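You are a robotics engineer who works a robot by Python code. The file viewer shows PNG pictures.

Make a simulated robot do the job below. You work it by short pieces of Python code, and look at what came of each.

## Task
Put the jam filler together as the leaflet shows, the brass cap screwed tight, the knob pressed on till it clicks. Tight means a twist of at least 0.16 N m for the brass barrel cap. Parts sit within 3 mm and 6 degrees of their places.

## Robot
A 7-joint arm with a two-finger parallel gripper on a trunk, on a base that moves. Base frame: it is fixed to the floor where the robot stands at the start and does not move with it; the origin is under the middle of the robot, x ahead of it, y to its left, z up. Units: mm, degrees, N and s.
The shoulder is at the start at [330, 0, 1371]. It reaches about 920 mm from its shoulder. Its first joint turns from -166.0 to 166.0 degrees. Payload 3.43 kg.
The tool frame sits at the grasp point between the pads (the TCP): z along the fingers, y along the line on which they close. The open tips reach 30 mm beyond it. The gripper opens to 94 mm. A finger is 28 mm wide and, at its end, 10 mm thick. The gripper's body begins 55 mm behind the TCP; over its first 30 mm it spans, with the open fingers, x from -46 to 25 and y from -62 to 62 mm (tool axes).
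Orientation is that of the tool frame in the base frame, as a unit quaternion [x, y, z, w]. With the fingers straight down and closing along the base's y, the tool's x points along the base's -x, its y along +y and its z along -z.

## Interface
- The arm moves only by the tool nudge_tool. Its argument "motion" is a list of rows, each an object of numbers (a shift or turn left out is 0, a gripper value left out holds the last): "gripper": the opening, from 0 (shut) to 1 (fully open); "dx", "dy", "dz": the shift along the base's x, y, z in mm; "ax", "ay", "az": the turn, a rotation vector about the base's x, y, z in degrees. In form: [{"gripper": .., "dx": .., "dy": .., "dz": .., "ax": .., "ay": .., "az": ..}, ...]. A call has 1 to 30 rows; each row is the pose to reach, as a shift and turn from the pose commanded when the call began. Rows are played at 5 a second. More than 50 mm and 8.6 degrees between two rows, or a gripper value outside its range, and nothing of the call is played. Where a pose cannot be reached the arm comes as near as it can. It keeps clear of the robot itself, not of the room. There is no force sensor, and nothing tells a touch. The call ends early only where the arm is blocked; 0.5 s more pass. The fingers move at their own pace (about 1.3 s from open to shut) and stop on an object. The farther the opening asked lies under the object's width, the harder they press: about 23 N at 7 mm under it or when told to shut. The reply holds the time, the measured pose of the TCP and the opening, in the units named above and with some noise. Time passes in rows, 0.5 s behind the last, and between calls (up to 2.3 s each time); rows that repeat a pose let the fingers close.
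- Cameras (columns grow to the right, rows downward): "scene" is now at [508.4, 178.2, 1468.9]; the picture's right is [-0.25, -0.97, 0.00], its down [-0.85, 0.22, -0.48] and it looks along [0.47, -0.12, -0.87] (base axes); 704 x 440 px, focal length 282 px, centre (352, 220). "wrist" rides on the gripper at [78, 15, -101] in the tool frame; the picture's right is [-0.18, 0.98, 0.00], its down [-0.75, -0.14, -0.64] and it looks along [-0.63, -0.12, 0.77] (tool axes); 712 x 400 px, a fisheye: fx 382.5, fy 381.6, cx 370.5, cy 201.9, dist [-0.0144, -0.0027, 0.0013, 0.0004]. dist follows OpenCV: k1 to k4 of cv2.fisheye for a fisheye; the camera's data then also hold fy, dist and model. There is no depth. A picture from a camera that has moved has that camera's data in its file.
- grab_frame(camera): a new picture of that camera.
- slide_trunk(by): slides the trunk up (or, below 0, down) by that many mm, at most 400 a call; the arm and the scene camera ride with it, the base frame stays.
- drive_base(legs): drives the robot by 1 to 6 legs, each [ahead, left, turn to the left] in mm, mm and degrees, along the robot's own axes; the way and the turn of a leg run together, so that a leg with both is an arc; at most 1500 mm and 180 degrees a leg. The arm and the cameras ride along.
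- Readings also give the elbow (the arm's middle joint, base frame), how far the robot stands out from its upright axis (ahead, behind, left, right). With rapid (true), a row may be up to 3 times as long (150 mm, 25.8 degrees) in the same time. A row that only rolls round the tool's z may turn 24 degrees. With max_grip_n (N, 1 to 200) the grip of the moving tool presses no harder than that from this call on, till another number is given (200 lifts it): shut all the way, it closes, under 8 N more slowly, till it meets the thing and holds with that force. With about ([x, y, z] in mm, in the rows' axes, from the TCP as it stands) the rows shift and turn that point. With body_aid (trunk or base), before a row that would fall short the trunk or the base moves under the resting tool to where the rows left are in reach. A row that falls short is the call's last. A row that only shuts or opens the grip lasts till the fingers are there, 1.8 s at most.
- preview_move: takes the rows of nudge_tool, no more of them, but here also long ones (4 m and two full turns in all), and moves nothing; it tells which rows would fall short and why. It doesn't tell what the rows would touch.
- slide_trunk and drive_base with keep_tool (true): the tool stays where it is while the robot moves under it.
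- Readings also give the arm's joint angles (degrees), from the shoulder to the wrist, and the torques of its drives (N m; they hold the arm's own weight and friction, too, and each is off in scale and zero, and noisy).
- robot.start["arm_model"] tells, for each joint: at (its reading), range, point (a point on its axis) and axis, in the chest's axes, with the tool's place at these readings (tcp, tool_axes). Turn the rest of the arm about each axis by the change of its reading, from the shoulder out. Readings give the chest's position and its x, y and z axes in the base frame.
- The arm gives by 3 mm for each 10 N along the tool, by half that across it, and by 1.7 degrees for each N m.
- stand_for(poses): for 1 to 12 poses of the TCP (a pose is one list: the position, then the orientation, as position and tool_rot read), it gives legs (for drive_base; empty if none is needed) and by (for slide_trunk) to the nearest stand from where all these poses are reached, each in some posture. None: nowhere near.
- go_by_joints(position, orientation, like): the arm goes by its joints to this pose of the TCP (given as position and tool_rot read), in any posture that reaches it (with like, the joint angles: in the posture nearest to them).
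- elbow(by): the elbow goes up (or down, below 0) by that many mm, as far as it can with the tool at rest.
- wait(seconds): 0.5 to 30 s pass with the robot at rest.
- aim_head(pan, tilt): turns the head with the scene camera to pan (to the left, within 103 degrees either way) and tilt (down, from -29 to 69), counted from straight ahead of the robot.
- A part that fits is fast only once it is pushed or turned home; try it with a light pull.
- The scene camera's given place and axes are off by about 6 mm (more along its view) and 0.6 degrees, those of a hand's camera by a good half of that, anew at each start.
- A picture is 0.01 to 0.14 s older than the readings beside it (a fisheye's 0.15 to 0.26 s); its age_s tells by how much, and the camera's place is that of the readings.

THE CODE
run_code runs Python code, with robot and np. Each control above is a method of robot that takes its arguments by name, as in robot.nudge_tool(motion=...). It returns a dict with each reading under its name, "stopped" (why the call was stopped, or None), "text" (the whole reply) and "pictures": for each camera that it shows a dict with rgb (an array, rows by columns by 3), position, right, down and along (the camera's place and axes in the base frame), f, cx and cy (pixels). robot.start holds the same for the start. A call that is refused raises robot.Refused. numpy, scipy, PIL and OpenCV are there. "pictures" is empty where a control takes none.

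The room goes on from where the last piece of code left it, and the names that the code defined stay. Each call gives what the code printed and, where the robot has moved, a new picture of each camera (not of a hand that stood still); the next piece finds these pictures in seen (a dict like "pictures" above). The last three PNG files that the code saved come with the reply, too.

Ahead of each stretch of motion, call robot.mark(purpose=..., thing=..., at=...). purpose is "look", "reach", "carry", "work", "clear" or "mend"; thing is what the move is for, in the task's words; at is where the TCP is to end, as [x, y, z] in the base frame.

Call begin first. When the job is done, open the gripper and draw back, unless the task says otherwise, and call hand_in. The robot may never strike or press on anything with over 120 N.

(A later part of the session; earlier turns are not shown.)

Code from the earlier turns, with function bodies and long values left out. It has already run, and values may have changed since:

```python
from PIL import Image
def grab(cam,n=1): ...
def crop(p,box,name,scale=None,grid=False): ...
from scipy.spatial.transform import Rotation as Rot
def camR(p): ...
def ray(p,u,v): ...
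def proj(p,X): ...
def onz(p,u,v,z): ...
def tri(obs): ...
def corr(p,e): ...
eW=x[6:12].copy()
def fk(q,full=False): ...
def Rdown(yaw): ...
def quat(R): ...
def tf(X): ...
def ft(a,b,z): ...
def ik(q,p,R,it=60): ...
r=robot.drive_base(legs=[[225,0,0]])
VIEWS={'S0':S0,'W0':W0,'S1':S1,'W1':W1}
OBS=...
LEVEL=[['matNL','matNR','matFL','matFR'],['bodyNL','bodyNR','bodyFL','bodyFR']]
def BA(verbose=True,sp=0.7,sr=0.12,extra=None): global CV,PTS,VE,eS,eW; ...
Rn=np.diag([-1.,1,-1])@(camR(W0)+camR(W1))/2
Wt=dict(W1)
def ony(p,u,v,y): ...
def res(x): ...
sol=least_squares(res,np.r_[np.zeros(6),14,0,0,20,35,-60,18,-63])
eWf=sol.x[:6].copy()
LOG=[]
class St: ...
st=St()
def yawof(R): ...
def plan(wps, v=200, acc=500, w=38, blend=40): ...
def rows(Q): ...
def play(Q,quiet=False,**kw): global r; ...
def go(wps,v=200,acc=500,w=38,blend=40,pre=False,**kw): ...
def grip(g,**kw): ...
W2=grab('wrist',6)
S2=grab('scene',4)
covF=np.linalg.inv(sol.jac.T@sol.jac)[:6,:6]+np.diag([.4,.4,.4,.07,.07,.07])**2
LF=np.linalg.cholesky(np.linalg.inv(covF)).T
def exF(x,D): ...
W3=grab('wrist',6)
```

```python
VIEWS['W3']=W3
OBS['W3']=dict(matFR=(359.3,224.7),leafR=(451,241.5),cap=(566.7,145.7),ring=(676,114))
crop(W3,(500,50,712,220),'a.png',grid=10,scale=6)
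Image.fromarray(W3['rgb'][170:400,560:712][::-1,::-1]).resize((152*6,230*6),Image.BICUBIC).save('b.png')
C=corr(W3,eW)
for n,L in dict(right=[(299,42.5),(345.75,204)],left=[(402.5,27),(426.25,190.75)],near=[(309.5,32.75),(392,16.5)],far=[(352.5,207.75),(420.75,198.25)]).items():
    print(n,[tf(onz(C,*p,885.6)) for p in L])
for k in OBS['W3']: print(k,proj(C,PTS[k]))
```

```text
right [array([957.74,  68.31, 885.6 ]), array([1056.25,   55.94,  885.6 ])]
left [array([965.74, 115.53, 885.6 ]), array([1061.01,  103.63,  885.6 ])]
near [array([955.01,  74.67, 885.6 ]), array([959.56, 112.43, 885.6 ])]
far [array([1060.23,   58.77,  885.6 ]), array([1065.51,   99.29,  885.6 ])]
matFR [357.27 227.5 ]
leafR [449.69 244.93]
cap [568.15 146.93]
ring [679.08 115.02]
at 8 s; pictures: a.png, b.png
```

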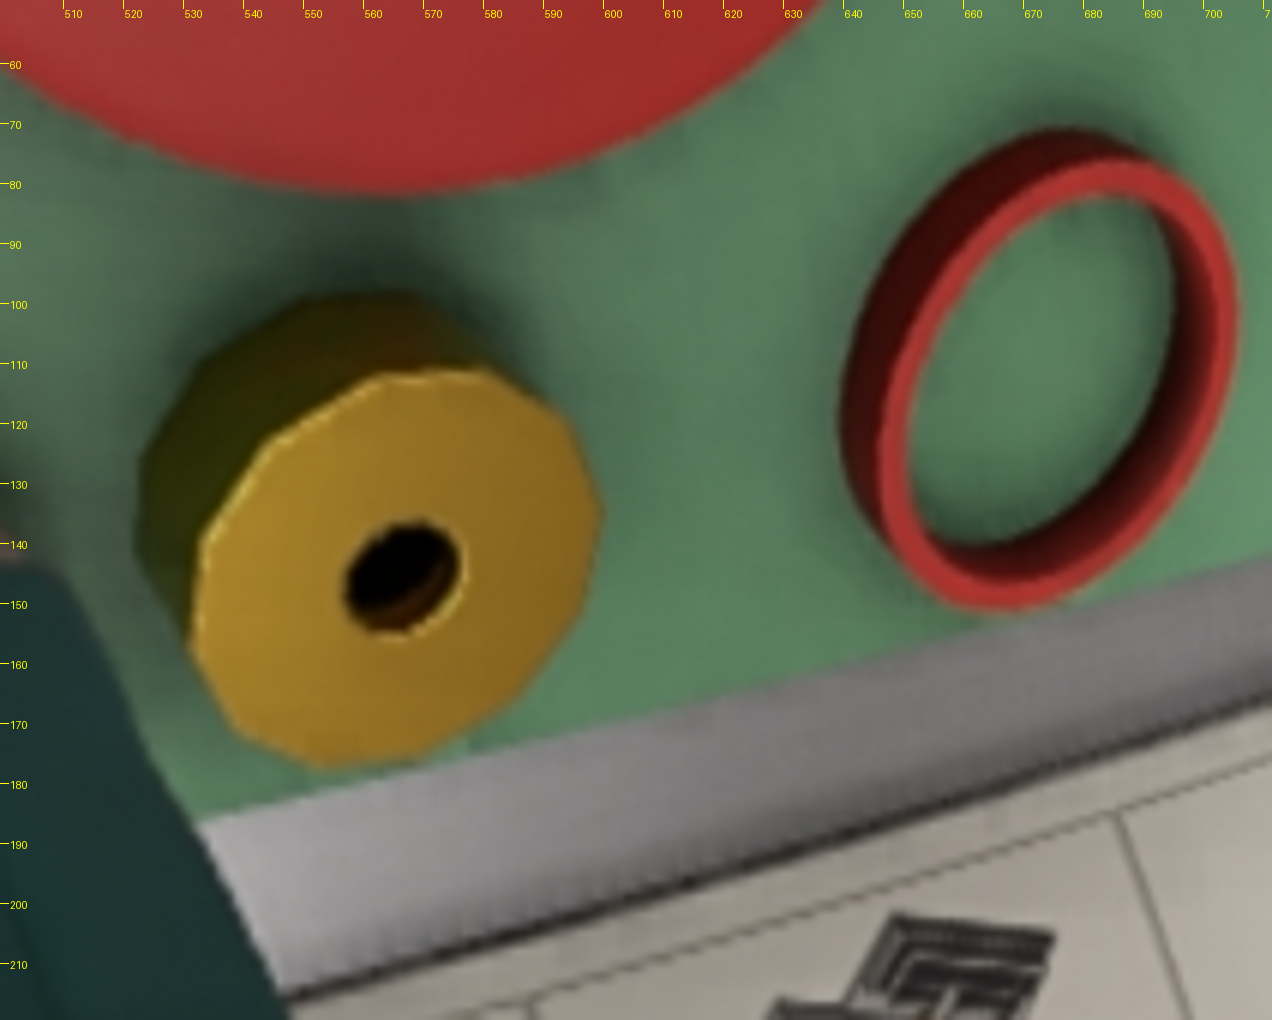

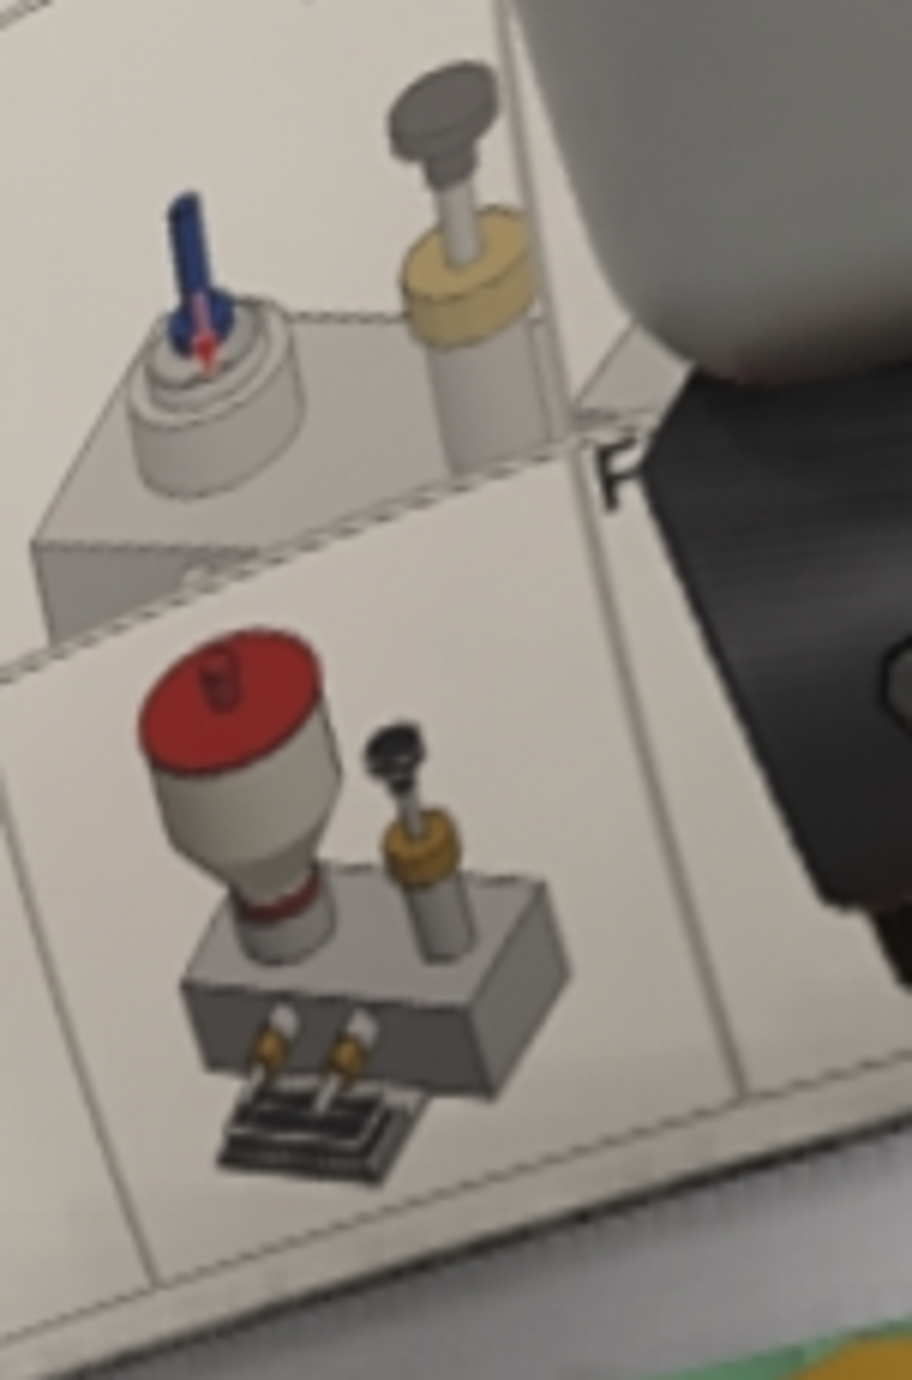

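```python
OBS['W3'].update(cap=(566.8,145.7),ring=(676.6,113.3))
BA(verbose=False,extra=exF);print({k:tf(PTS[k]) for k in('matFR','cap','ring','trayFL','barrel')})
# fold the steady offset between command and reading into the tracked pose
st.p=st.p+[-0.7,1.4,0];st.R=Rot.from_euler('z',.37,degrees=True).as_matrix()@st.R
CMD={'W2':(LOG[0]['cmd']+[-0.7,1.4,0],Rot.from_euler('z',.37,degrees=True).as_matrix()@LOG[0]['R']),'W3':(st.p.copy(),st.R.copy())}
C=CV['W3']
for n,L in dict(right=[(299,42.5),(345.75,204)],left=[(402.5,27),(426.25,190.75)],near=[(309.5,32.75),(392,16.5)],far=[(352.5,207.75),(420.75,198.25)]).items():
    print(n,[tf(onz(C,*p,PTS['trayFL'][2])) for p in L])
go([(ft(1010,85.8,925),-21.65,None),(ft(1010,85.8,906),None,None)],v=120,acc=300,blend=15)
grip(0)
def look(name,n=4,scene=False):
    VIEWS[name]=grab('wrist',n);CMD[name]=(st.p.copy(),st.R.copy());p=VIEWS[name]
    print(name,'cam in cmd tool',st.R.T@(p['position']-st.p),np.degrees(Rot.from_matrix(st.R.T@camR(p)@Rn.T).as_rotvec()))
    return p
W4=look('W4')
```

```text
cost 33.93223425679322 288
eS [ 4.68  5.71  7.67 -0.55 -0.13  0.3 ] [1.97 1.77 1.43 0.17 0.17 0.14]
eW [-1.19 -2.16 -3.3  -0.06  0.16 -0.13] [0.54 0.71 0.79 0.14 0.11 0.09]
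S0 [-0.02  0.11 -0.4  -0.    0.   -0.01] rms 0.23 []
W0 [ 0.01  0.68  0.1  -0.17 -0.02  0.02] rms 0.3 []
S1 [ 0.14  0.03  0.47 -0.03 -0.01  0.03] rms 0.21 []
W1 [ 0.21 -0.32 -0.56  0.09  0.02  0.05] rms 0.26 []
W2 [ 0.04 -0.37  0.73  0.06  0.08 -0.05] rms 0.28 []
W3 [-0.11  0.26 -0.23 -0.05 -0.    0.01] rms 0.15 []
{'matFR': array([1093.  ,   51.35,  865.39]), 'cap': array([1055.22,  191.85,  883.79]), 'ring': array([1058.16,  287.2 ,  873.66]), 'trayFL': array([1066.11,  102.39,  884.01]), 'barrel': array([794.73, 355.2 , 990.73])}
right [array([958.31,  67.7 , 884.01]), array([1057.96,   55.25,  884.01])]
left [array([966.39, 115.46, 884.01]), array([1062.8 ,  103.48,  884.01])]
near [array([955.54,  74.12, 884.01]), array([960.13, 112.33, 884.01])]
far [array([1061.99,   58.11,  884.01]), array([1067.36,   99.1 ,  884.01])]
rows 5 t 9.2 stopped None cmd [ 999.31 -169.82  906.  ] tab [1010.    85.8  906. ] meas-cmd [-0.71 -0.88  0.5 ] rot err [ 0.02  0.11 -0.14] gap 68.5 
  q [-28.3, 59.8, 96.1, 82.2, -60.5, -81.0, -36.0] tau [-0.13, 17.03, -6.95, 4.51, -0.79, 0.03, 0.1] chest [557.3, 0.5, 1372.2]
rows 1 t 10.6 stopped None cmd [ 999.31 -169.82  906.  ] tab [1010.    85.8  906. ] meas-cmd [-0.91 -0.58  0.6 ] rot err [ 0.02  0.11 -0.14] gap 48.7 
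  q [-28.4, 59.8, 96.1, 82.3, -60.5, -81.0, -36.0] tau [-0.43, 16.55, -6.69, 4.06, -0.87, -0.12, 0.18] chest [557.3, 0.5, 1372.2]
W4 cam in cmd tool [  76.85   15.78 -102.4 ] [-0.09  0.14  0.34]
at 11 s; pictures: scene, wrist
```

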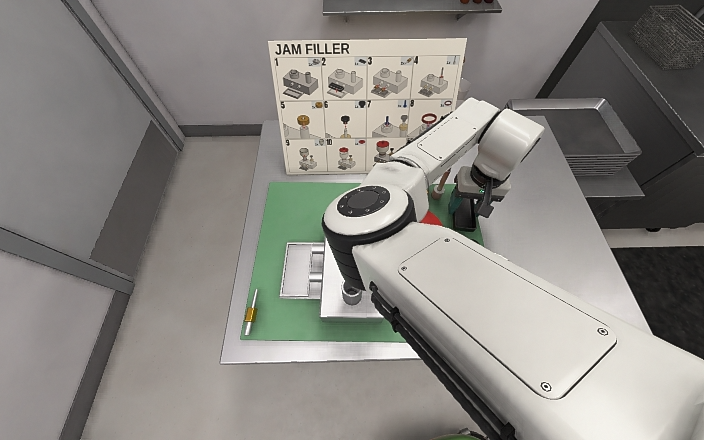

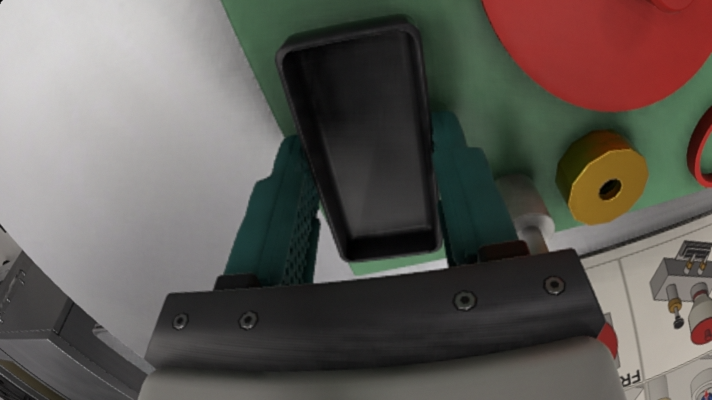

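```python
from PIL import ImageDraw
def over(p,curves,box,name,scale=None,gain=1.0,grid=10):
    w,h=box[2]-box[0],box[3]-box[1]
    if scale is None: scale=max(1,int(min(1500/w,1200/h)))
    rgb=p['rgb'] if gain==1 else (255*(p['rgb']/255.)**(1/gain)).astype(np.uint8)
    crop(rgb,box,name,scale,grid=grid);im=Image.open(name);d=ImageDraw.Draw(im)
    cols=[(255,0,255),(0,255,255),(255,255,0),(255,80,0),(0,255,0)]
    for i,c in enumerate(curves):
        uv=(proj(p,np.array(c))-box[:2]+.5)*scale
        for u,v in uv: d.ellipse([u-1,v-1,u+1,v+1],fill=cols[i%5])
    im.save(name)
def poly(P,n=25,closed=True):
    P=np.array(P,float);Q=np.vstack([P,P[:1]]) if closed else P
    return np.vstack([np.linspace(Q[i],Q[i+1],n,endpoint=False) for i in range(len(Q)-1)])
def circ(c,rad,n=60,ax=(0,0,1)):
    ax=np.array(ax,float);u=np.cross(ax,[0.3,0.1,0.2]) if abs(ax[2])<.9 else np.cross([0,1.,0],ax);u/=np.linalg.norm(u);v=np.cross(ax,u)
    t=np.linspace(0,2*np.pi,n,endpoint=False)[:,None];return np.array(c)+rad*(np.cos(t)*u+np.sin(t)*v)
def toolcam(p): q=corr(Wt,eW);q['rgb']=p['rgb'];return q
over(toolcam(W4),[poly([[53.5,24.5,22],[53.5,-24.5,22],[-53.5,-24.5,22],[-53.5,24.5,22]])],(240,0,500,290),'a.png',gain=1.6)
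crop(W4,(480,90,712,260),'b.png',grid=10)
for k in('bodyNL','bodyNR','bodyFL','bodyFR','barrel','boss'):print(k,tf(PTS[k]))
C=CV['W2']
for n,p in dict(FL=(409.5,109),FR=(361.3,109.5),NL=(411,8.3),NR=(357.5,8)).items(): print(n,tf(onz(C,*p,875)))
C=CV['W1']
for n,p in dict(FL=(277.5,110),FR=(241.5,109),NL=(277.5,31),NR=(236.3,32)).items(): print(n,tf(onz(C,*p,875)))
```

```text
bodyNL [756.93 413.25 924.77]
bodyNR [755.73 297.83 924.77]
bodyFL [973.43 409.64 924.78]
bodyFR [971.21 294.64 924.77]
barrel [794.73 355.2  990.73]
boss [914.2  353.48 960.28]
FL [923.6  499.54 875.  ]
FR [922.21 447.24 875.  ]
NL [811.65 501.23 875.  ]
NR [809.69 449.71 875.  ]
FL [922.6  499.39 875.  ]
FR [922.04 446.74 875.  ]
NL [808.72 503.23 875.  ]
NR [808.92 448.33 875.  ]
at 11 s; pictures: a.png, b.png
```

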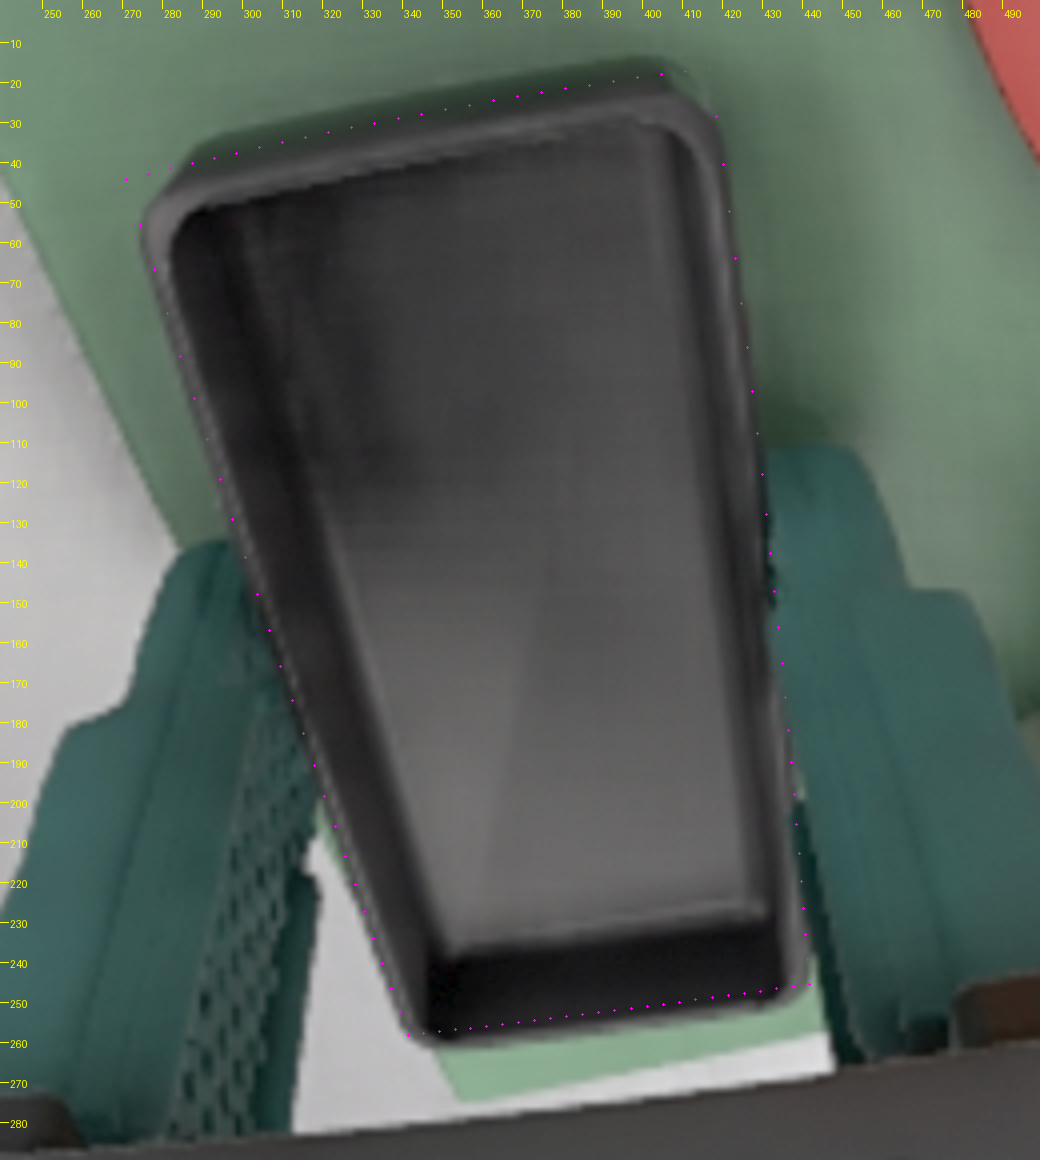

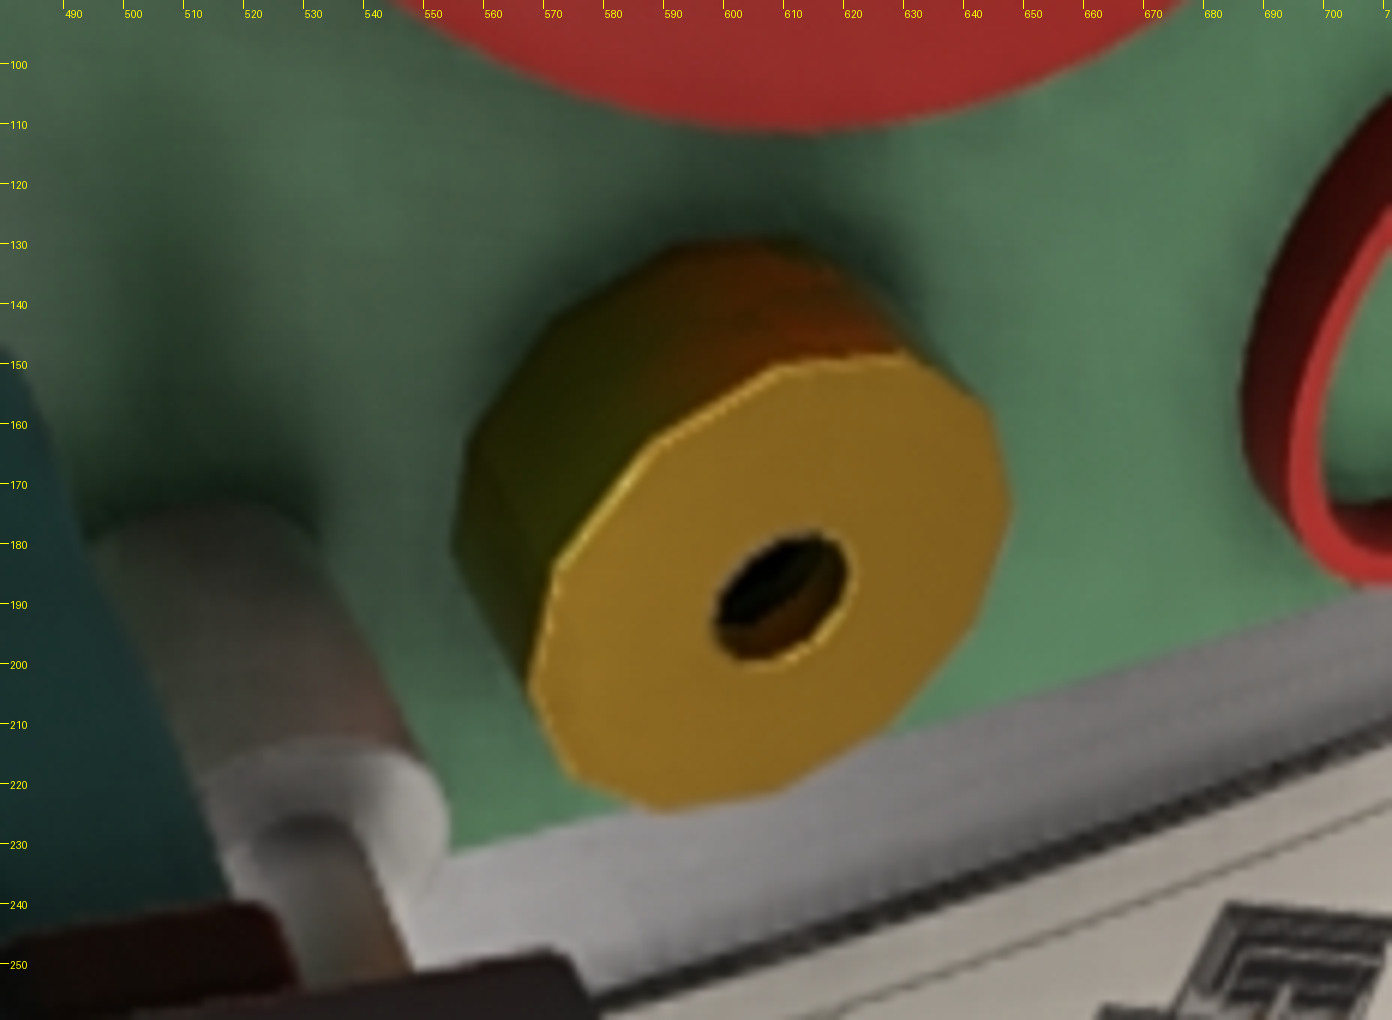

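```python
OBS['W4']=dict(matFR=(353.3,274.7),cap=(609.7,189.2))
robot.mark(purpose='carry',thing='drip tray',at=ft(864.3,474.5,910).tolist())
go([(ft(1005,84,1050),None,None),(ft(864.3,474.5,1050),-15.45,None),(ft(864.3,474.5,924),None,None)],v=220,blend=[55,60])
W5=look('W5');S5=grab('scene',4)
crop(W5,(120,0,520,290),'a.png',grid=10,scale=4)
crop(S5,(240,180,400,340),'b.png',grid=10)
```

```text
rows 17 t 15.2 stopped None cmd [955.58 242.98 924.  ] tab [864.3 474.5 924. ] meas-cmd [-0.48  0.12  0.5 ] rot err [ 0.02  0.11 -0.18] gap 48.7 
  q [-80.8, 66.3, 101.5, 85.8, -66.5, -77.9, 5.8] tau [-0.84, 17.54, -7.27, 3.62, -0.74, -0.13, 0.07] chest [557.8, 0.3, 1369.5]
W5 cam in cmd tool [  77.37   15.78 -100.6 ] [-0.11  0.13  0.33]
at 15 s; pictures: scene, wrist, a.png, b.png
```

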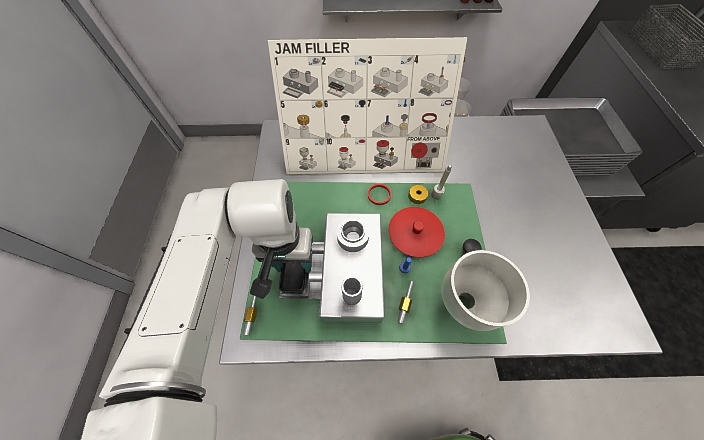

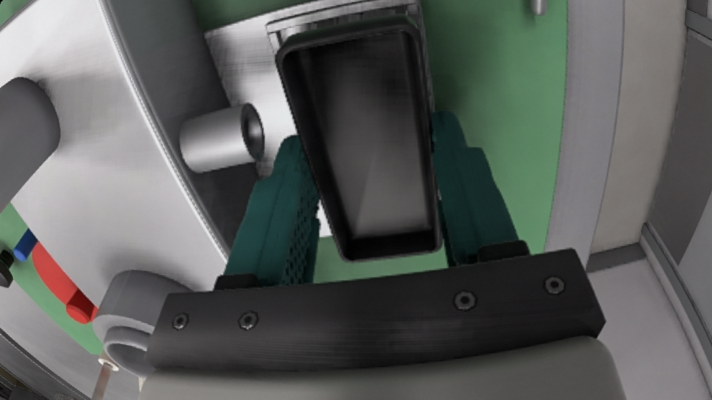

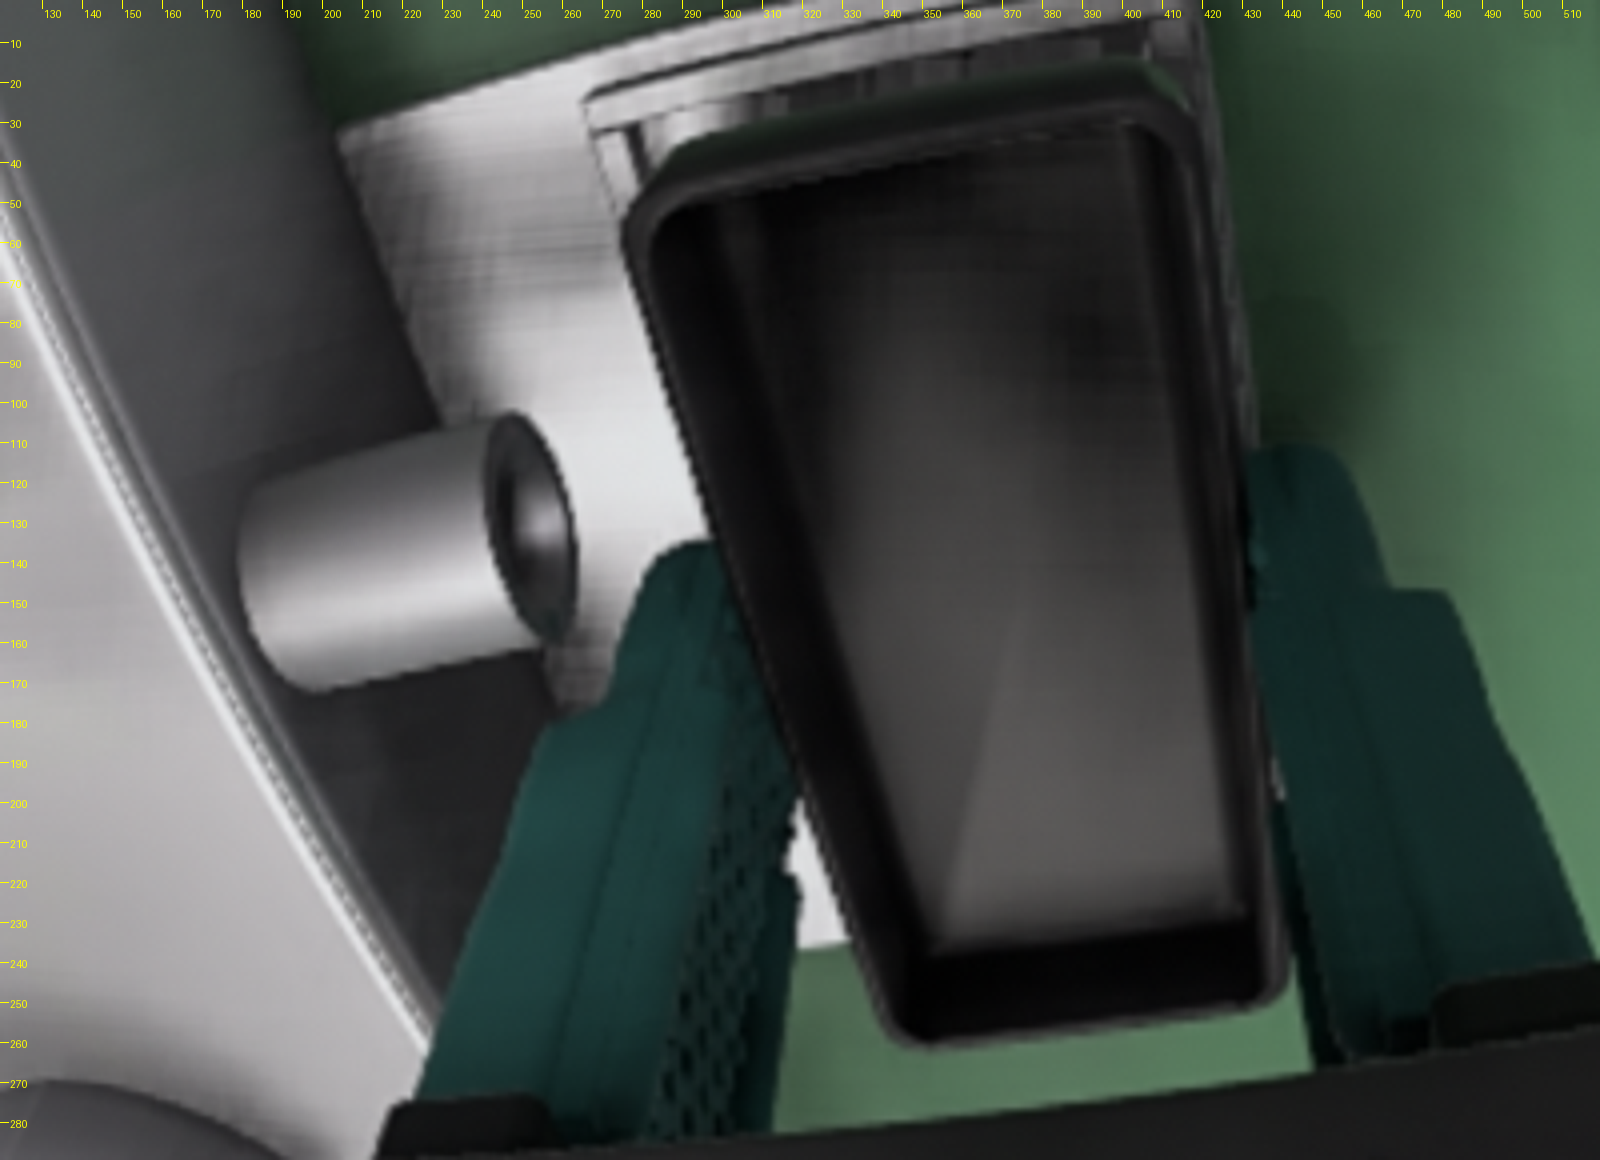

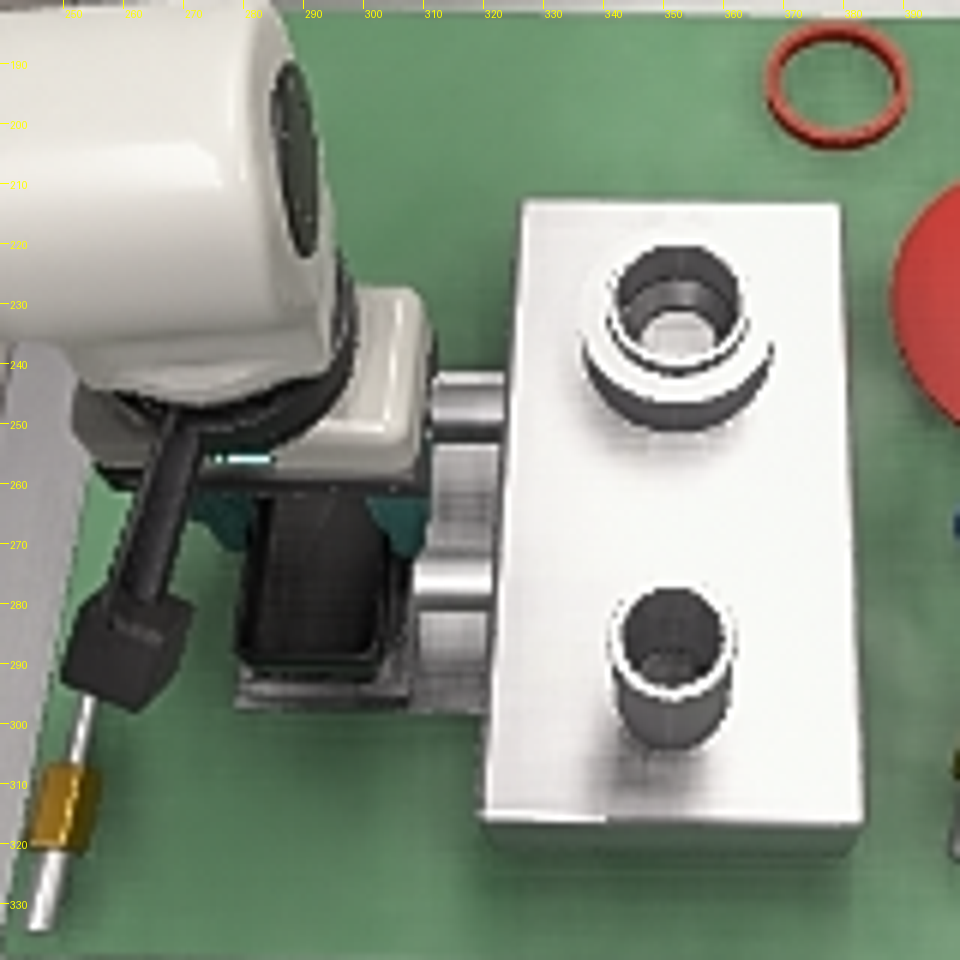

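```python
crop((255*(W5['rgb']/255.)**.7).astype(np.uint8),(250,0,450,120),'a.png',grid=10,scale=8)
CT=toolcam(W5)
for z in (48,50):
  for n,p in dict(inR=(275,31.3),inL=(405.75,5.75),outR=(265.25,24.5),outL=(419.5,2),outL2=(434,109.5)).items(): print(z,n,onz(CT,*p,z))
for n,p in dict(bR=(292,33),bL=(400,14)).items(): print(n,onz(CT,*p,40.5))
for n,p in dict(tR=(290,44),tL=(400,23),fR=(352,261.3),fL=(432,251)).items(): print(n,onz(CT,*p,22),onz(CT,*p,23))
print(st.R.T@(ft(866.3,474.5,875)-st.p))
```

```text
48 inR [ 52.64 -29.56  48.  ]
48 inL [52.55 22.98 48.  ]
48 outR [ 56.52 -32.68  48.  ]
48 outL [53.34 28.47 48.  ]
48 outL2 [ 4.99 28.75 48.  ]
50 inR [ 52.25 -30.15  50.  ]
50 inL [52.16 23.1  50.  ]
50 outR [ 56.18 -33.31  50.  ]
50 outL [52.96 28.66 50.  ]
50 outL2 [ 3.97 28.94 50.  ]
bR [ 51.77 -21.1   40.5 ]
bL [51.13 19.98 40.5 ]
tR [ 52.04 -18.16  22.  ] [ 51.8  -18.42  23.  ]
tL [52.05 18.79 22.  ] [51.81 18.83 23.  ]
fR [-56.53 -19.93  22.  ] [-57.64 -20.21  23.  ]
fL [-56.37  19.55  22.  ] [-57.48  19.59  23.  ]
[-2.    0.03 49.  ]
at 15 s; pictures: a.png
```

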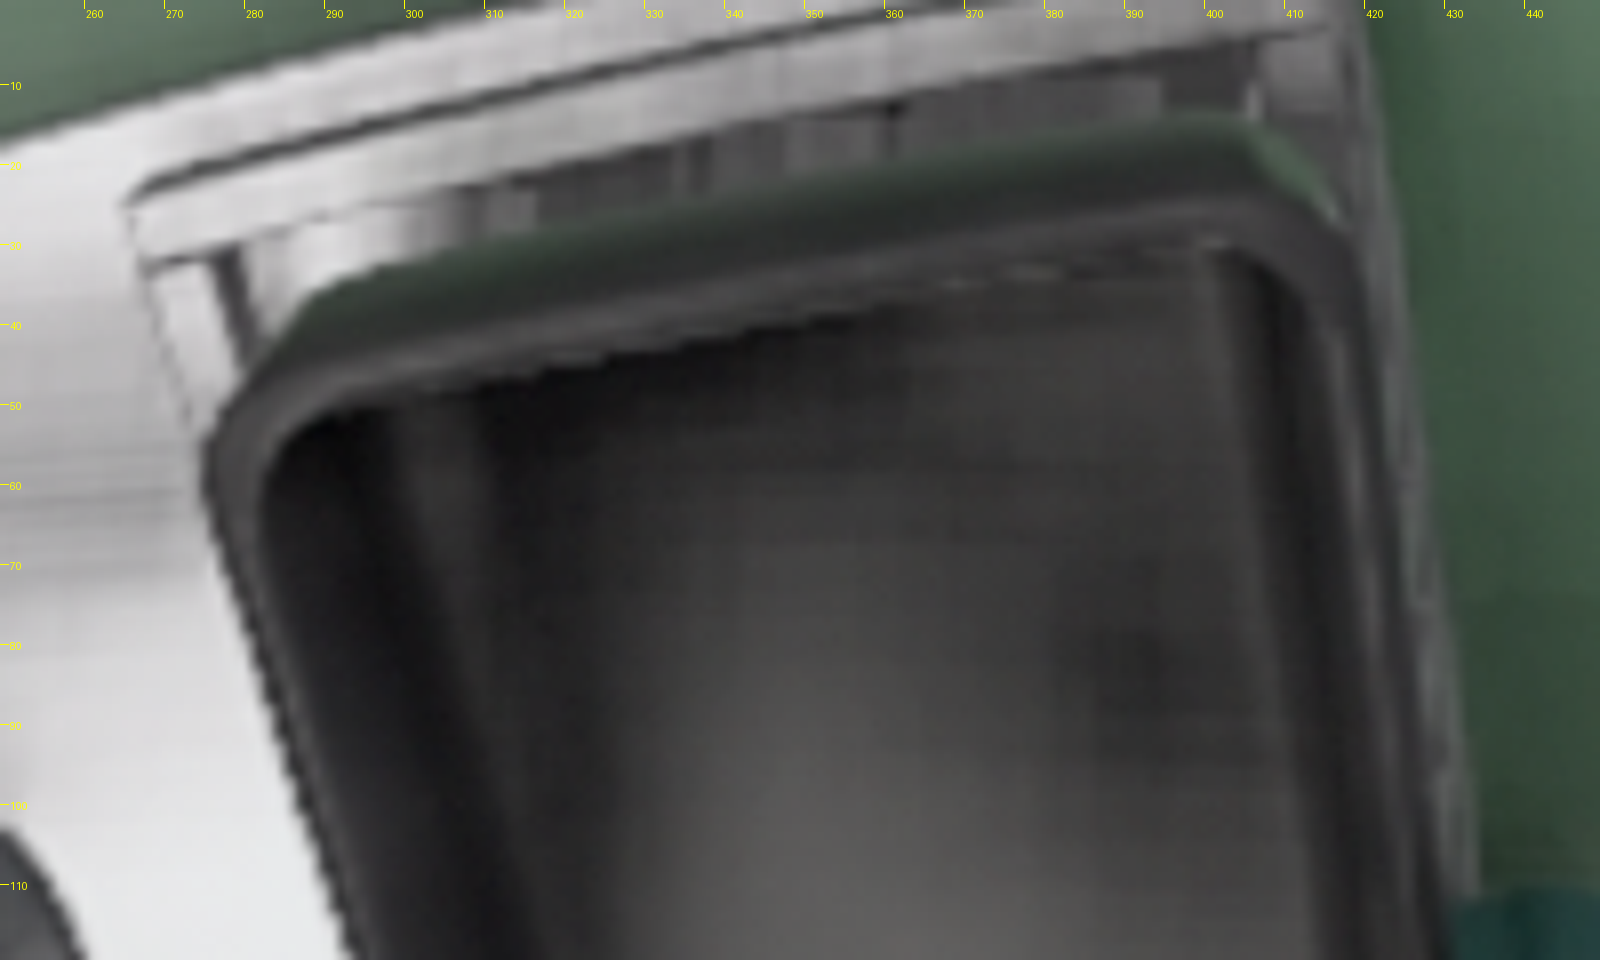

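```python
def tool(d): return st.p+st.R@np.array(d,float)
go([(tool([-1.7,-3.2,3]),None,None),(tool([-1.7,-3.2,14.2]),None,None)],v=40,acc=150,blend=2)
W6=look('W6')
crop((255*(W6['rgb']/255.)**.7).astype(np.uint8),(140,0,460,280),'a.png',grid=10,scale=5)
```

```text
rows 4 t 16.2 stopped None cmd [956.36 239.45 909.8 ] tab [865.95 471.27 909.8 ] meas-cmd [0.44 0.55 3.6 ] rot err [-0.11 -0.79 -0.18] gap 49.2 
  q [-80.9, 65.0, 101.9, 85.2, -65.4, -76.4, 6.0] tau [0.5, 14.44, -4.29, 2.5, -0.41, -0.3, 0.07] chest [557.5, 0.4, 1369.6]
W6 cam in cmd tool [  78.5    16.54 -103.9 ] [-0.08 -0.81  0.24]
at 16 s; pictures: scene, wrist, a.png
```

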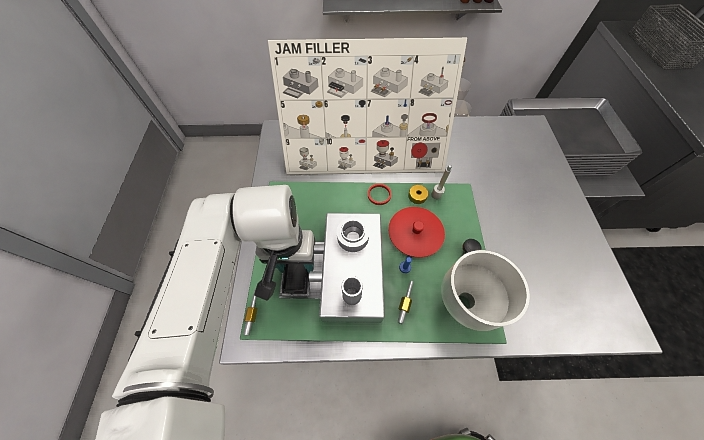

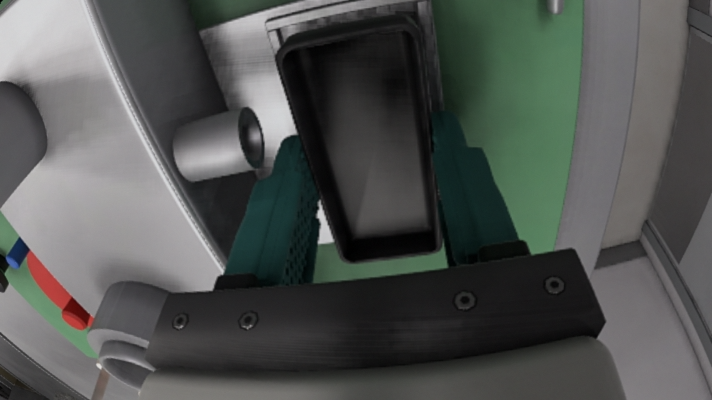

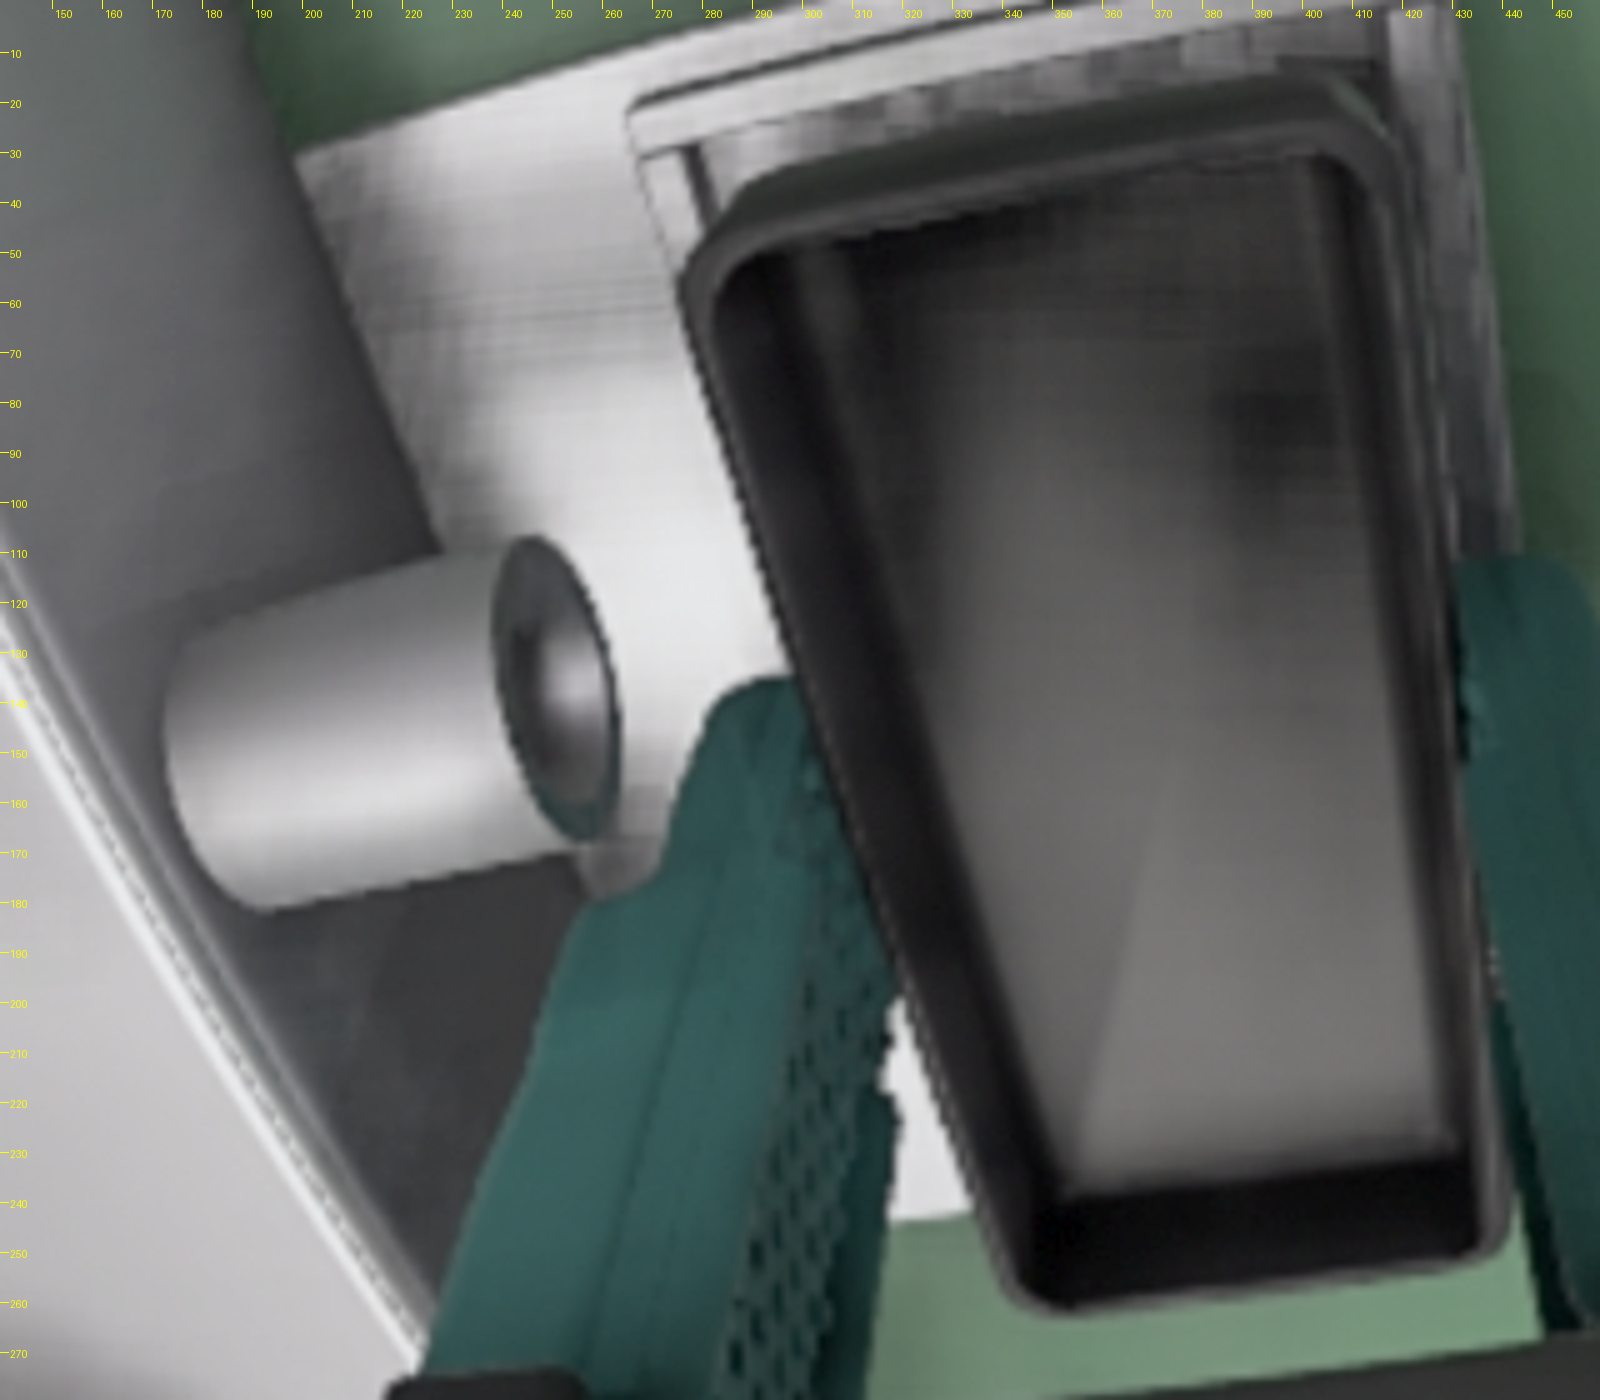

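```python
CT=toolcam(W6)
for z in (37,39):
  for n,p in dict(inR=(275.5,28.5),inL=(416.5,0.5),outR=(264.3,22),outL2=(444,109.5)).items(): print(z,n,onz(CT,*p,z))
for n,p in dict(bR=(292,34),bL=(400,14)).items(): print(n,onz(CT,*p,40.5))
for z in (38,43):print(onz(CT,325,242.3,z))
print(onz(toolcam(W5),325,235.5,49),onz(toolcam(W5),325,235.5,54.5))
print('port',tri([(corr(W5,eW),251.7,131),(corr(W6,eW),250.7,137.3)]))
```

```text
37 inR [ 55.81 -25.84  37.  ]
37 inL [56.15 26.46 37.  ]
37 outR [ 59.44 -29.3   37.  ]
37 outL2 [10.02 31.8  37.  ]
39 inR [ 55.44 -26.43  39.  ]
39 inL [55.78 26.64 39.  ]
39 outR [ 59.11 -29.93  39.  ]
39 outL2 [ 8.99 32.04 39.  ]
bR [ 51.38 -21.21  40.5 ]
bL [51.13 19.98 40.5 ]
[-56.94 -35.25  38.  ]
[-61.9  -37.02  43.  ]
[-62.49 -37.71  49.  ] [-67.75 -39.62  54.5 ]
port (array([923.3 , 208.74, 900.57]), [[1.1, -0.0], [-1.1, 0.0]])
at 16 s; pictures: none, as the robot has not moved
```

```python
robot.mark(purpose='mend',thing='drip tray',at=tool([1.5,0,0]).tolist())
go([(tool([1.5,0,-5]),None,None),(tool([1.5,0,0.3]),None,None)],v=20,acc=100,blend=0.5)
W7=look('W7')
crop((255*(W7['rgb']/255.)**.7).astype(np.uint8),(140,0,460,280),'a.png',grid=10,scale=5)
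```

```text
rows 4 t 17.3 stopped None cmd [954.92 239.84 909.5 ] tab [864.45 471.3  909.5 ] meas-cmd [-0.42  1.26  1.5 ] rot err [0.18 0.44 0.05] gap 49.0 
  q [-80.4, 65.0, 102.0, 84.6, -65.3, -77.2, 5.8] tau [0.53, 14.7, -5.46, 2.69, -0.89, -0.11, 0.28] chest [557.6, 0.4, 1369.6]
W7 cam in cmd tool [  76.34   16.   -103.1 ] [-0.13  0.2   0.19]
at 17 s; pictures: scene, wrist, a.png
```

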